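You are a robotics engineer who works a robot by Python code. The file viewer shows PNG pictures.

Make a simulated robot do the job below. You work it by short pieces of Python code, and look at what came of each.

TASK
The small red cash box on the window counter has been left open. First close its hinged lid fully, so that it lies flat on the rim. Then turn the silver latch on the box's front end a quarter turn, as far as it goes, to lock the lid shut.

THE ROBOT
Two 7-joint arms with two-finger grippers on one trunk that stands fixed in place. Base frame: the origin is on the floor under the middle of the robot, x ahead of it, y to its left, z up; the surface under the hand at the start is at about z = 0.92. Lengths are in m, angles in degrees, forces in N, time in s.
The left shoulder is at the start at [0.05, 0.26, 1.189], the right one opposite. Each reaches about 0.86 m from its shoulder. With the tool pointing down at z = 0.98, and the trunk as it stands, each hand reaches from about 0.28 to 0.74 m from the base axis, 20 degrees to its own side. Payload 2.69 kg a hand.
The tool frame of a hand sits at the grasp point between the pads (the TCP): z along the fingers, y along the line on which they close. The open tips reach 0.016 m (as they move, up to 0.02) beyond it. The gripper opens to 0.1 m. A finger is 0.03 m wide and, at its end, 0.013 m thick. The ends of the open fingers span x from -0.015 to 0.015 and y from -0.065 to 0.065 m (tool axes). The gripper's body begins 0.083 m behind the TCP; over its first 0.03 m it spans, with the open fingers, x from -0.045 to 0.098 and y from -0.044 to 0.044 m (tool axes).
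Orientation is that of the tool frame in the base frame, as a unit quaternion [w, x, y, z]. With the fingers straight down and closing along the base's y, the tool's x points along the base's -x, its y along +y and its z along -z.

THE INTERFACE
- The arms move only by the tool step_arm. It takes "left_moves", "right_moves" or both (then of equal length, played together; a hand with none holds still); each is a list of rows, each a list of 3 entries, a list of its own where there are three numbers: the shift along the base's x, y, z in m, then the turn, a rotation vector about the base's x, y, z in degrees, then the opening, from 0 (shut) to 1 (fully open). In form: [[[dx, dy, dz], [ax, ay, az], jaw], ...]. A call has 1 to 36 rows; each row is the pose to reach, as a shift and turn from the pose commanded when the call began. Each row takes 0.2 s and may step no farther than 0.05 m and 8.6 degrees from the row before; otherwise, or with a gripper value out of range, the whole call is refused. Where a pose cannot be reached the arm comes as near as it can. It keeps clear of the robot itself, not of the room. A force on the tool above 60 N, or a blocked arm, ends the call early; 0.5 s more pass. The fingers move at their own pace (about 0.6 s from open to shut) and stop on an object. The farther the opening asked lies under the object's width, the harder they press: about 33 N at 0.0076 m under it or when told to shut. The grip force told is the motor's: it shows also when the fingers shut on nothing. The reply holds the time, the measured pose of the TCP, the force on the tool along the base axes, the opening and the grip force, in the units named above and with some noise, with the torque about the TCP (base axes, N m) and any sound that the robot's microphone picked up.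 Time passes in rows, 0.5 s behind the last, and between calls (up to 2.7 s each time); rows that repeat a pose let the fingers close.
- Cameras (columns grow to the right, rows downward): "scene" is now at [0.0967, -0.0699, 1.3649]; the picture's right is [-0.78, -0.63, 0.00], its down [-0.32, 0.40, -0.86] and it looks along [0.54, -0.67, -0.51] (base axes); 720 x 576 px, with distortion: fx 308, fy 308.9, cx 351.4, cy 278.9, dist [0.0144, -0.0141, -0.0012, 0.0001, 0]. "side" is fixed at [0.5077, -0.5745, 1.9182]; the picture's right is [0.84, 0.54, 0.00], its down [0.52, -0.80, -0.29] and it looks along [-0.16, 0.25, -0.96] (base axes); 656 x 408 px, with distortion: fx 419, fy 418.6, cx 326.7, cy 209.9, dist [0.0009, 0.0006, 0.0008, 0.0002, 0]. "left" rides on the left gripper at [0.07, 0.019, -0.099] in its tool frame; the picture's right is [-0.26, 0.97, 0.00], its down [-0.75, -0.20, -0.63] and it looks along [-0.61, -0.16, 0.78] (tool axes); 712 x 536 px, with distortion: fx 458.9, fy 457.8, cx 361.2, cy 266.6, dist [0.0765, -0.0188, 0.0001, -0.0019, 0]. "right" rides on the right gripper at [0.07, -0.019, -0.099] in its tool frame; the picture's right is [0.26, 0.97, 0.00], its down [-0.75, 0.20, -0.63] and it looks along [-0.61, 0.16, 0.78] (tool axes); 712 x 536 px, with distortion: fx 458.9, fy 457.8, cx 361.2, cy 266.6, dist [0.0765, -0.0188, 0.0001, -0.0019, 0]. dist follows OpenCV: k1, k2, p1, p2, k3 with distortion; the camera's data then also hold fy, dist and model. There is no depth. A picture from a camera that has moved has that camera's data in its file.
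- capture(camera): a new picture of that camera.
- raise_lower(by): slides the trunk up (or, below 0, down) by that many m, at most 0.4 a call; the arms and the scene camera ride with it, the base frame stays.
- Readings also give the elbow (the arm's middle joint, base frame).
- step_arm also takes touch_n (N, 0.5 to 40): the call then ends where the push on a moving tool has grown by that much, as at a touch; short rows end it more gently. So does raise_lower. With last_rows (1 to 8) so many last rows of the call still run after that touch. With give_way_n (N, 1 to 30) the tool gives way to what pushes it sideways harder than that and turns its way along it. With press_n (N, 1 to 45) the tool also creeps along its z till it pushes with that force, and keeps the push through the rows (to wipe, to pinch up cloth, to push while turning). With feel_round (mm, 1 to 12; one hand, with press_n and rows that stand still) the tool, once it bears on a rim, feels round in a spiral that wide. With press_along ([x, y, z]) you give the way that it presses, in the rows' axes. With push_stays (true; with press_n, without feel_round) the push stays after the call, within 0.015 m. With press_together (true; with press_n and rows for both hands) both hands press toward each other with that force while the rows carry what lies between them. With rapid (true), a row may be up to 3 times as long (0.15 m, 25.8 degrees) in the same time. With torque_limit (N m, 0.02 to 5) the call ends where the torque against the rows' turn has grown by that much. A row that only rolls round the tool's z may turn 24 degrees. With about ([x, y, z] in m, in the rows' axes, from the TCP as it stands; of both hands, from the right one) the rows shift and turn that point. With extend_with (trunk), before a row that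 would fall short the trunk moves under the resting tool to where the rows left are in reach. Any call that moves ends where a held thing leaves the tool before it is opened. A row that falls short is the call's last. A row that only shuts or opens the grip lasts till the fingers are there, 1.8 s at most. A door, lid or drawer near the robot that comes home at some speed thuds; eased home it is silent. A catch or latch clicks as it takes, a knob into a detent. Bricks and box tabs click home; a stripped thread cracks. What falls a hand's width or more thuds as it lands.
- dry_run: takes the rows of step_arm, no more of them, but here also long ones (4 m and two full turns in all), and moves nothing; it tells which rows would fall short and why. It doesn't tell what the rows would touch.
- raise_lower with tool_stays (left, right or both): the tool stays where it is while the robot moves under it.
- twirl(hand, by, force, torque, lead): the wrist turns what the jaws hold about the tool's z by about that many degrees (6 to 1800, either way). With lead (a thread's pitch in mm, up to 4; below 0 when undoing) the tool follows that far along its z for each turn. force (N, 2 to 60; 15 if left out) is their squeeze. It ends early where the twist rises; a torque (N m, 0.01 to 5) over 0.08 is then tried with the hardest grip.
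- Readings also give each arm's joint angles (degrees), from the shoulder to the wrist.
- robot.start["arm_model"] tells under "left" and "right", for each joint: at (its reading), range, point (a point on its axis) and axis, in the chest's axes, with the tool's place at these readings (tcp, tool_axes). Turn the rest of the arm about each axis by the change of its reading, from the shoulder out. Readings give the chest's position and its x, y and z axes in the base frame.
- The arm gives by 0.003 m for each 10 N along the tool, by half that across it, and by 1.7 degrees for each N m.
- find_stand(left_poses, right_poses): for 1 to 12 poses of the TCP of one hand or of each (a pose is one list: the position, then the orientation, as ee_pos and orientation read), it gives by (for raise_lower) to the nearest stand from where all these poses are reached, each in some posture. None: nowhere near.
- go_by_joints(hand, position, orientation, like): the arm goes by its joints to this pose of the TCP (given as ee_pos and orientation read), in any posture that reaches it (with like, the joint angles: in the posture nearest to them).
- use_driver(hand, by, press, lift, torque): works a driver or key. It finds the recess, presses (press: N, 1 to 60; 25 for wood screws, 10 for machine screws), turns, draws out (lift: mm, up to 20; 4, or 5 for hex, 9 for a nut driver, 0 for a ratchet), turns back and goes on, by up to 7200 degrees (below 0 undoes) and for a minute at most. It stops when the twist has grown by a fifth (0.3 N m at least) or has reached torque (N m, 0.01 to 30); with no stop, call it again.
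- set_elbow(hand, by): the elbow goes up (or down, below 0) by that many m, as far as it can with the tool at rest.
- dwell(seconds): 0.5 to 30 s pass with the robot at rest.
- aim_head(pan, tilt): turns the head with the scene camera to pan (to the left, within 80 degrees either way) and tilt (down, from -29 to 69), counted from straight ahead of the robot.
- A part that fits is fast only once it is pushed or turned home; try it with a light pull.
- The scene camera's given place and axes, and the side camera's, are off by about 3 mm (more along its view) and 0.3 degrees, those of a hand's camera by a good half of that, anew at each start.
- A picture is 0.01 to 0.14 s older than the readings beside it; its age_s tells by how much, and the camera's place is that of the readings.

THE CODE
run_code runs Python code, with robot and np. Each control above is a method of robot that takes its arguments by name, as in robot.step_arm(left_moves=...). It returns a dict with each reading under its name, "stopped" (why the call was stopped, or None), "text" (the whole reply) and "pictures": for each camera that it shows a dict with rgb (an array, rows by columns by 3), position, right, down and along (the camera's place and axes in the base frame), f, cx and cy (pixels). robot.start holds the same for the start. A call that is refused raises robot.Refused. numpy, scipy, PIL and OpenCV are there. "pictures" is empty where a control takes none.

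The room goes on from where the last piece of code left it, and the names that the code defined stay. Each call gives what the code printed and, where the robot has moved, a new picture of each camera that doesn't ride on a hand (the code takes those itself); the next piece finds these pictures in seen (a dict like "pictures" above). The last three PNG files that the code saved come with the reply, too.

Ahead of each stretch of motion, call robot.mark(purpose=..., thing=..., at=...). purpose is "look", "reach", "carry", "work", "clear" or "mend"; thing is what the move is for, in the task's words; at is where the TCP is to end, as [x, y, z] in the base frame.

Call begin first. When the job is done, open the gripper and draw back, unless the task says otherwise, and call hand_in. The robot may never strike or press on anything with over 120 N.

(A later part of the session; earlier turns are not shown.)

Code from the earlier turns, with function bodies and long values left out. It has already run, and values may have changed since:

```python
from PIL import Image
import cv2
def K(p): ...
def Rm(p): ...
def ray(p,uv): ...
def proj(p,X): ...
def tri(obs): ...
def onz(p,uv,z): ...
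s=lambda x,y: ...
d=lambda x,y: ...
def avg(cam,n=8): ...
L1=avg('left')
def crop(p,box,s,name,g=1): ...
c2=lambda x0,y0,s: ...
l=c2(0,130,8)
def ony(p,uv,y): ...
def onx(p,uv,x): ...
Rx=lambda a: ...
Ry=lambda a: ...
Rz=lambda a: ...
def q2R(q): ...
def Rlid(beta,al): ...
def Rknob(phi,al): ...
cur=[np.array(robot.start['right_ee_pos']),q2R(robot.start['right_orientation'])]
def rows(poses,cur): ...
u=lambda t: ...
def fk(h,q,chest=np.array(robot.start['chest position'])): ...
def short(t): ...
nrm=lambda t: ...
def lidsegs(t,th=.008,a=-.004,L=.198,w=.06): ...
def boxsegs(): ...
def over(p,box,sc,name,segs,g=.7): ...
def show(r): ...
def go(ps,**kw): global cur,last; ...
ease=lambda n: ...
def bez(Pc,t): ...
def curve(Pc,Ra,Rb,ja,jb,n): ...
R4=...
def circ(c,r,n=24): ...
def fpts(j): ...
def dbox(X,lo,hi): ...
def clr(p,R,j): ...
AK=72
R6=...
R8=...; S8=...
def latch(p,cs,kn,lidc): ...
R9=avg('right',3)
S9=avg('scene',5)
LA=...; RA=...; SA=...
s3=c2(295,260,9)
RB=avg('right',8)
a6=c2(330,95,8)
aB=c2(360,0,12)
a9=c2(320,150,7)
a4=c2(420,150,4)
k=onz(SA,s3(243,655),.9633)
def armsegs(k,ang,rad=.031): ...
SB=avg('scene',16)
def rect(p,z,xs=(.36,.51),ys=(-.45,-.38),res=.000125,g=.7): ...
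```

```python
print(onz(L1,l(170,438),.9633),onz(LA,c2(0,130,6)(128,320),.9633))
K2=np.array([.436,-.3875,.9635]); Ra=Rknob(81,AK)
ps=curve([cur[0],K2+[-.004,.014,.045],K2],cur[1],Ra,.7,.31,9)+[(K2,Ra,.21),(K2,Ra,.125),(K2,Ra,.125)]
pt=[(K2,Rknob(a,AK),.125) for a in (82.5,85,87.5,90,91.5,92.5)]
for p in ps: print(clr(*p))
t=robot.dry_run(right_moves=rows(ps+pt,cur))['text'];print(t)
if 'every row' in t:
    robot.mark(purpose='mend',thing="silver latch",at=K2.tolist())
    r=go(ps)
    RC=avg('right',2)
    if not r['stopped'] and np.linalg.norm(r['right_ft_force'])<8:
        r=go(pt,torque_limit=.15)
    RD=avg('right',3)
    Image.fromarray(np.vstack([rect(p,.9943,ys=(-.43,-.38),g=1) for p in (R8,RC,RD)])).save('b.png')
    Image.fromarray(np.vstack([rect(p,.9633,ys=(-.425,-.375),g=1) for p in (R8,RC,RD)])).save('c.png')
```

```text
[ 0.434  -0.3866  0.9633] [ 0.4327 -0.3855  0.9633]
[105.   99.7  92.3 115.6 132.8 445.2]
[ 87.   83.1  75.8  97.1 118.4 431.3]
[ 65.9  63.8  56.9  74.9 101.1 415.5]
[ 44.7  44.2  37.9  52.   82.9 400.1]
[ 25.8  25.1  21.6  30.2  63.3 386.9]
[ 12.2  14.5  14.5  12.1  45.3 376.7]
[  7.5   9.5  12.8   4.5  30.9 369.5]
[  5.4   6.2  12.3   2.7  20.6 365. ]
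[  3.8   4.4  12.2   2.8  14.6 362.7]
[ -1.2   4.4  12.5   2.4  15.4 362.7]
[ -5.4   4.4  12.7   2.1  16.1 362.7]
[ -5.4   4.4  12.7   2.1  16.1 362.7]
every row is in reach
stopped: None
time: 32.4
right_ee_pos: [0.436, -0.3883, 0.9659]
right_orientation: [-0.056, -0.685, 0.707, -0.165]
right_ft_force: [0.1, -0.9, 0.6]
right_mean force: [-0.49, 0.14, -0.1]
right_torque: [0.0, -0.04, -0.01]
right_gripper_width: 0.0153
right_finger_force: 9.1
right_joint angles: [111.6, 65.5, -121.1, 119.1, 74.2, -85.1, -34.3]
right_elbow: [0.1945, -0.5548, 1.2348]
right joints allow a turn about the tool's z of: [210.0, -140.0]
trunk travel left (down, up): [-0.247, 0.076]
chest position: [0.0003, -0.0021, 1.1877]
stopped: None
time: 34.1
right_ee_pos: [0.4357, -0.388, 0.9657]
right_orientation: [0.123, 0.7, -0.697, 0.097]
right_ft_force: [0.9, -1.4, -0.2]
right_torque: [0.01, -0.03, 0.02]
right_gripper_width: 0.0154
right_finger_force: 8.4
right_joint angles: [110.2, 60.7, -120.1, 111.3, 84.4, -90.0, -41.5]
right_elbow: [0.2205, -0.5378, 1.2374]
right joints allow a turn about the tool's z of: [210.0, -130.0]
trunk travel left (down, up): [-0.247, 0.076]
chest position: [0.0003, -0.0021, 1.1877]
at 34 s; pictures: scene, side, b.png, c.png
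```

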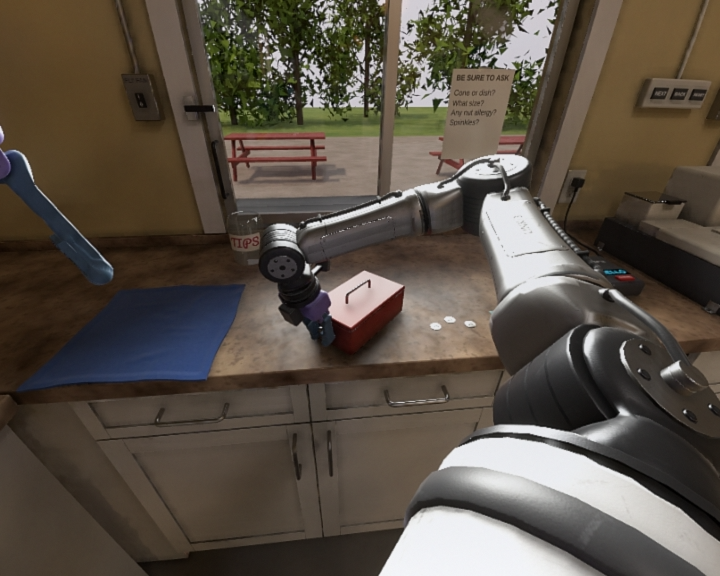

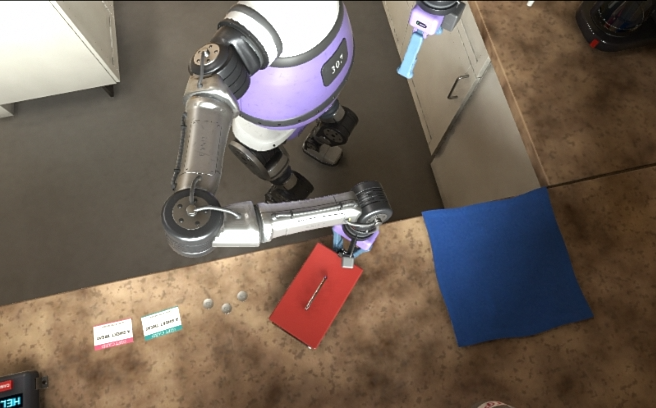

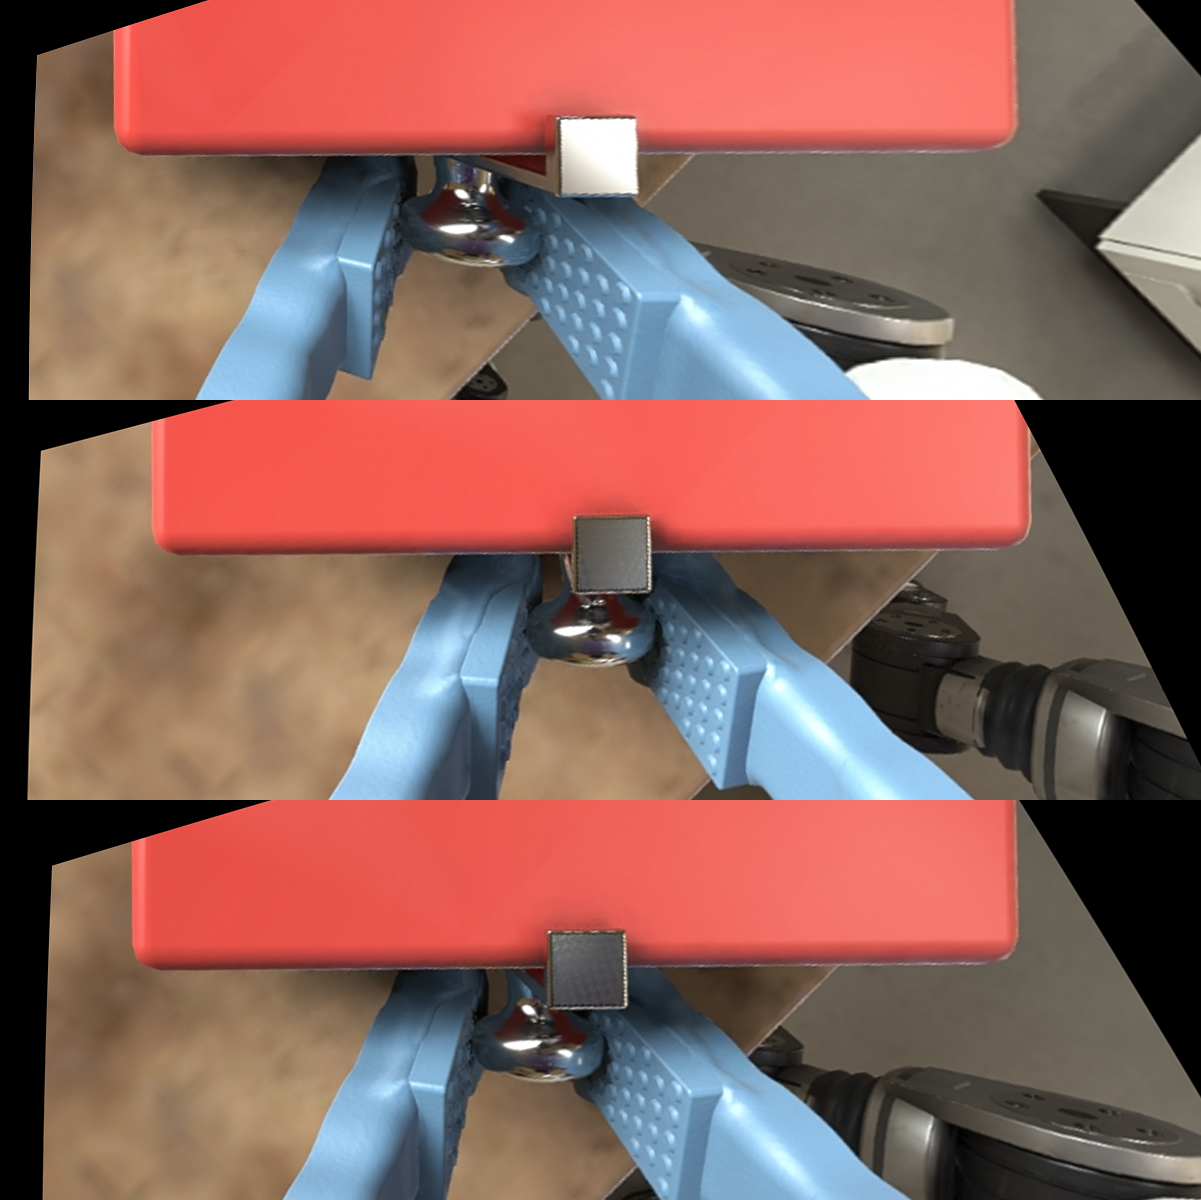

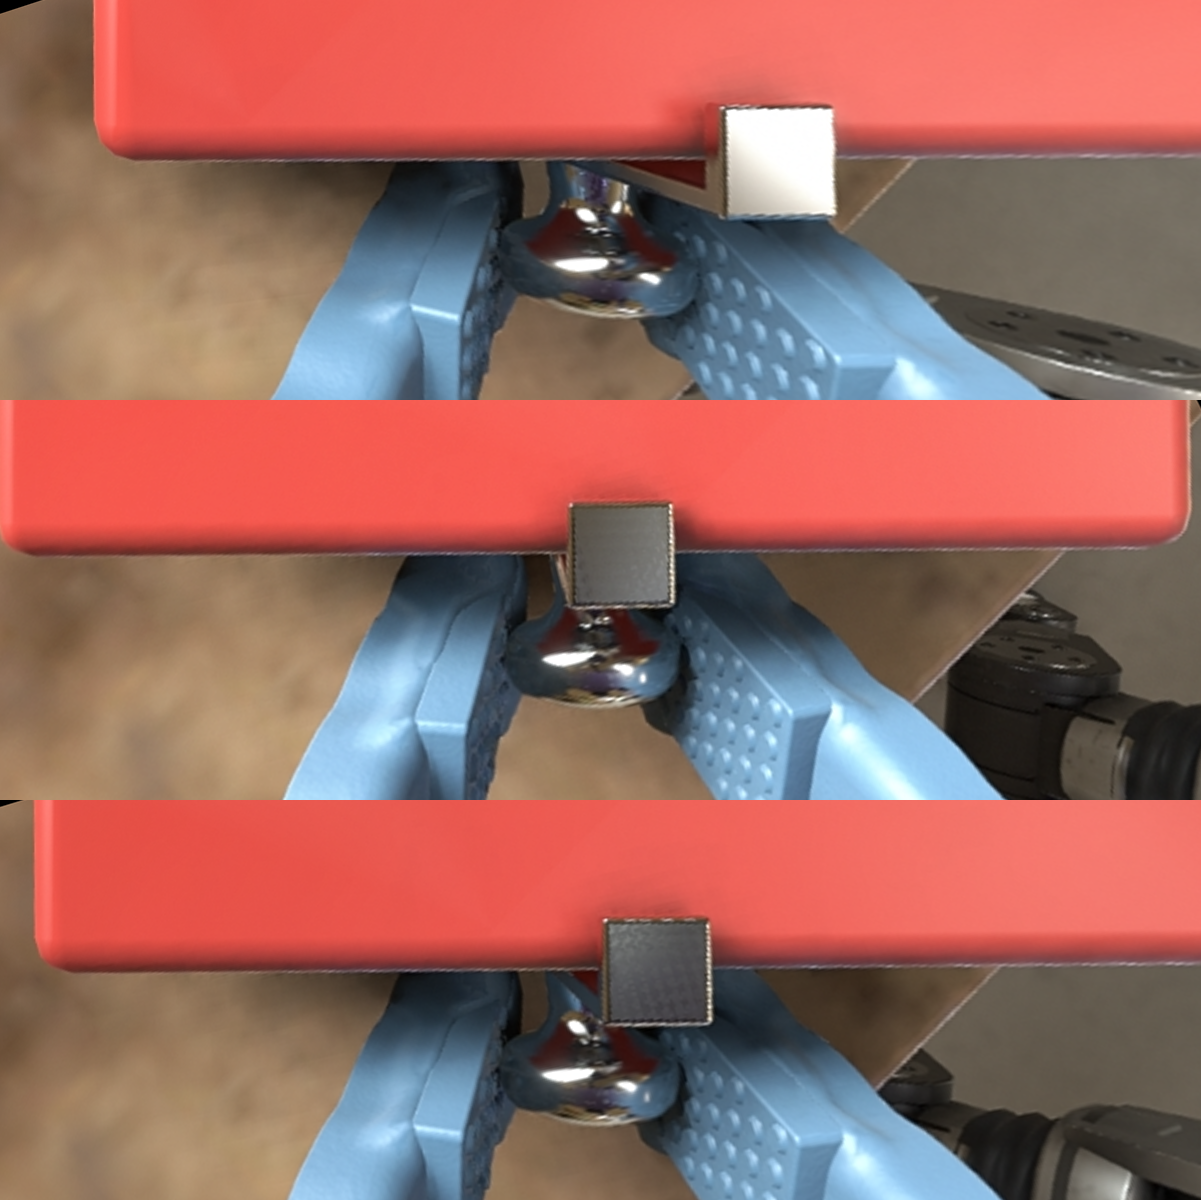

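```python
end=K2+np.array([.005,.045,.14]);Rc=cur[1]
ps=[(K2,Rc,.24),(K2,Rc,.32),(K2,Rc,.34)]+curve([K2,K2+[0,.022,.045],end],Rc,Rc,.34,.8,8)
t=robot.dry_run(right_moves=rows(ps,cur))['text'];print(t)
if 'every row' in t:
    robot.mark(purpose='clear',thing="silver latch",at=end.tolist())
    r=go(ps)
    RE=avg('right',6)
    Image.fromarray(np.vstack([rect(RE,.9943,ys=(-.43,-.38),g=1),rect(RE,.9633,ys=(-.425,-.375),g=1)])).save('b.png')
    SE=avg('scene',8); crop(SE,(295,260,415,370),9,'a.png',.6)
```

```text
every row is in reach
stopped: None
time: 37.8
right_ee_pos: [0.4413, -0.3412, 1.1036]
right_orientation: [0.123, 0.701, -0.696, 0.097]
right_ft_force: [-0.2, -0.4, 0.0]
right_torque: [0.01, 0.0, 0.01]
right_gripper_width: 0.0793
right_finger_force: 0.0
right_joint angles: [123.0, 53.5, -112.3, 108.1, 99.5, -104.1, -40.9]
right_elbow: [0.2303, -0.5146, 1.2975]
right joints allow a turn about the tool's z of: [220.0, -130.0]
trunk travel left (down, up): [-0.247, 0.076]
chest position: [0.0001, 0.0004, 1.1898]
at 38 s; pictures: scene, side, b.png, a.png
```

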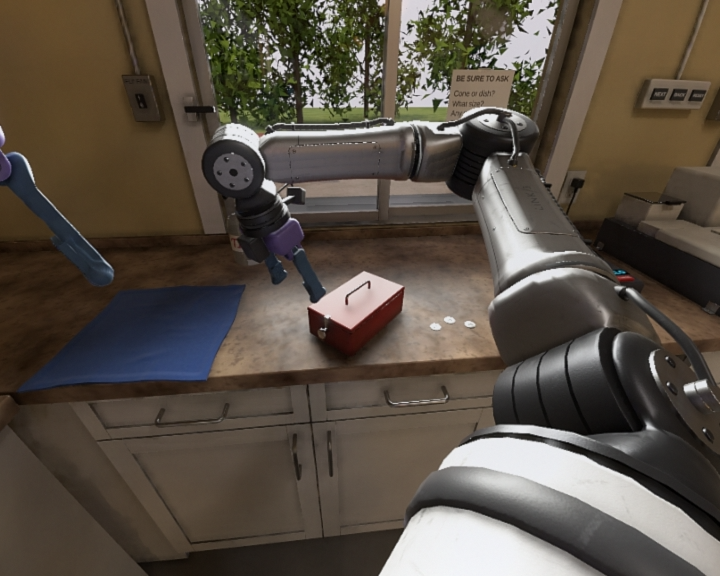

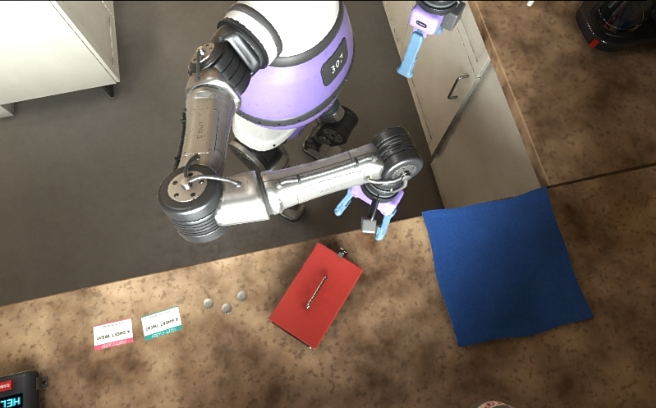

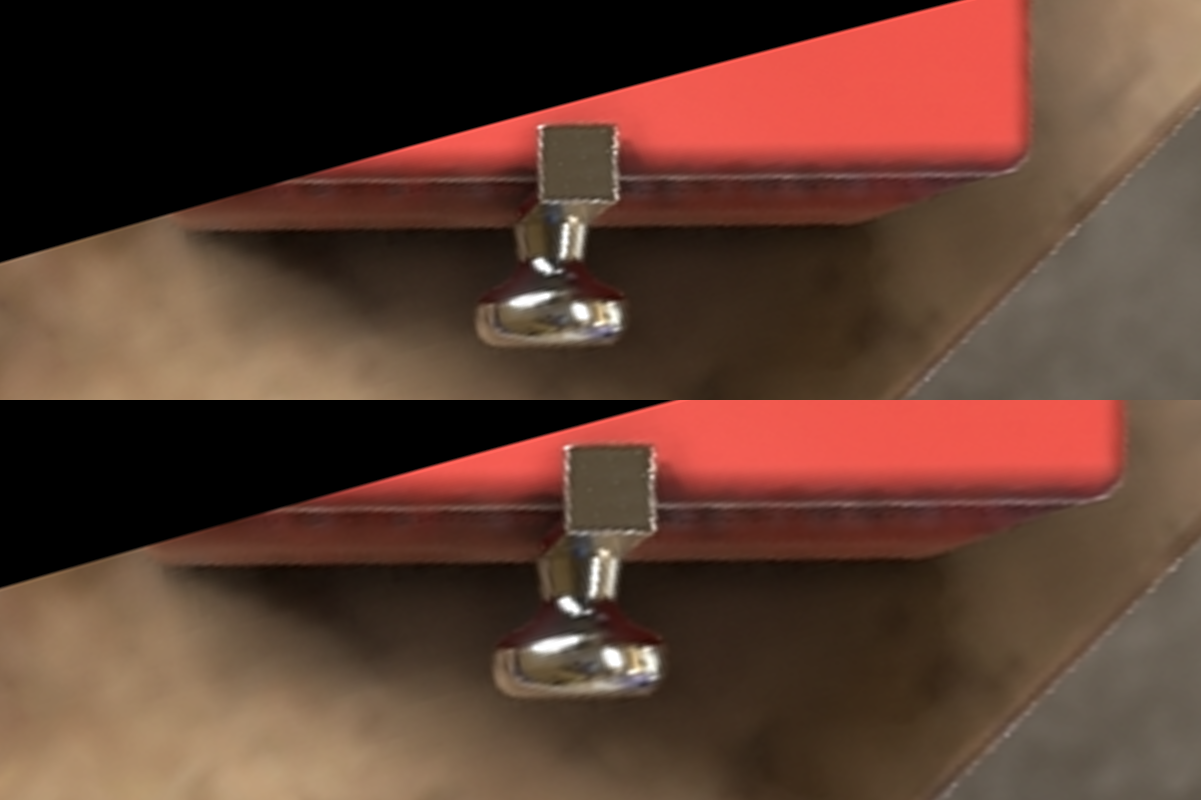

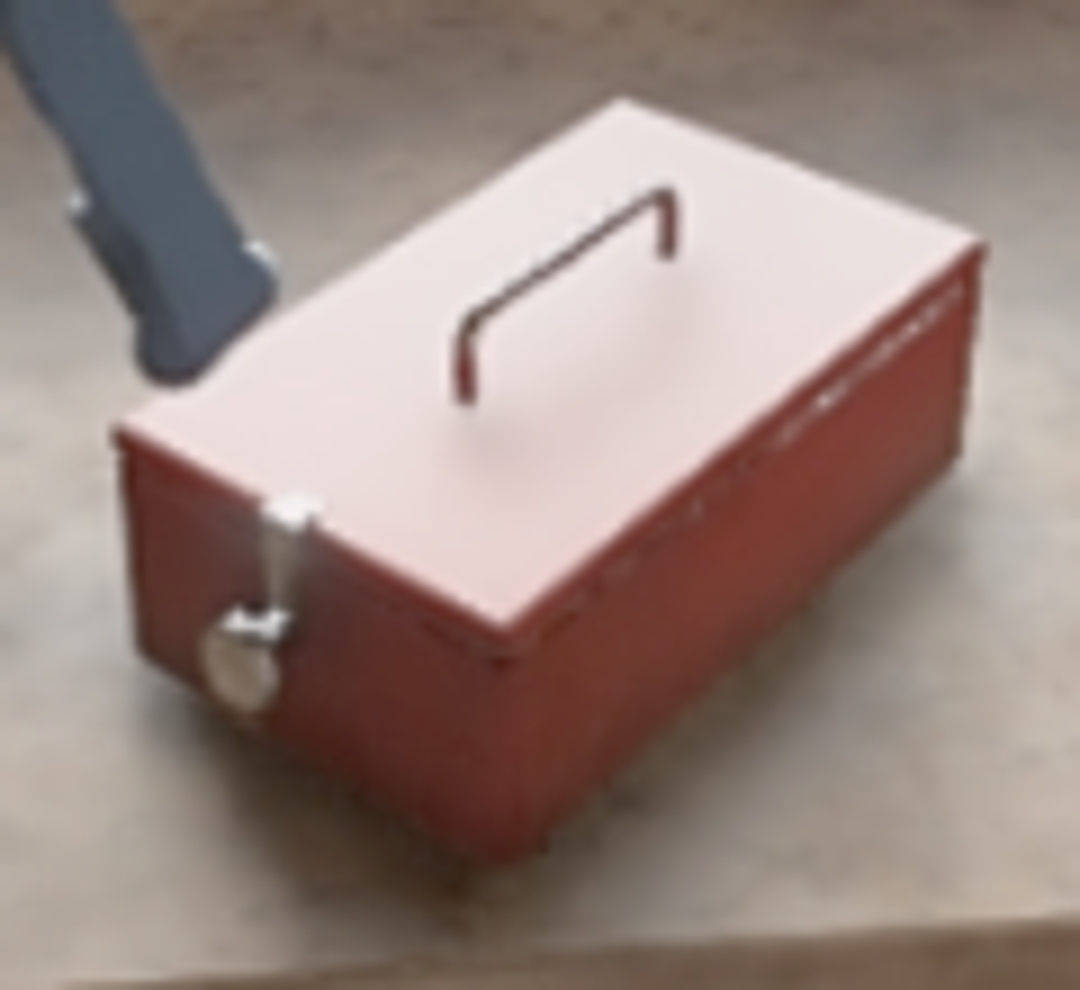

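Request:
hand_in()

```text
Handed in.
```

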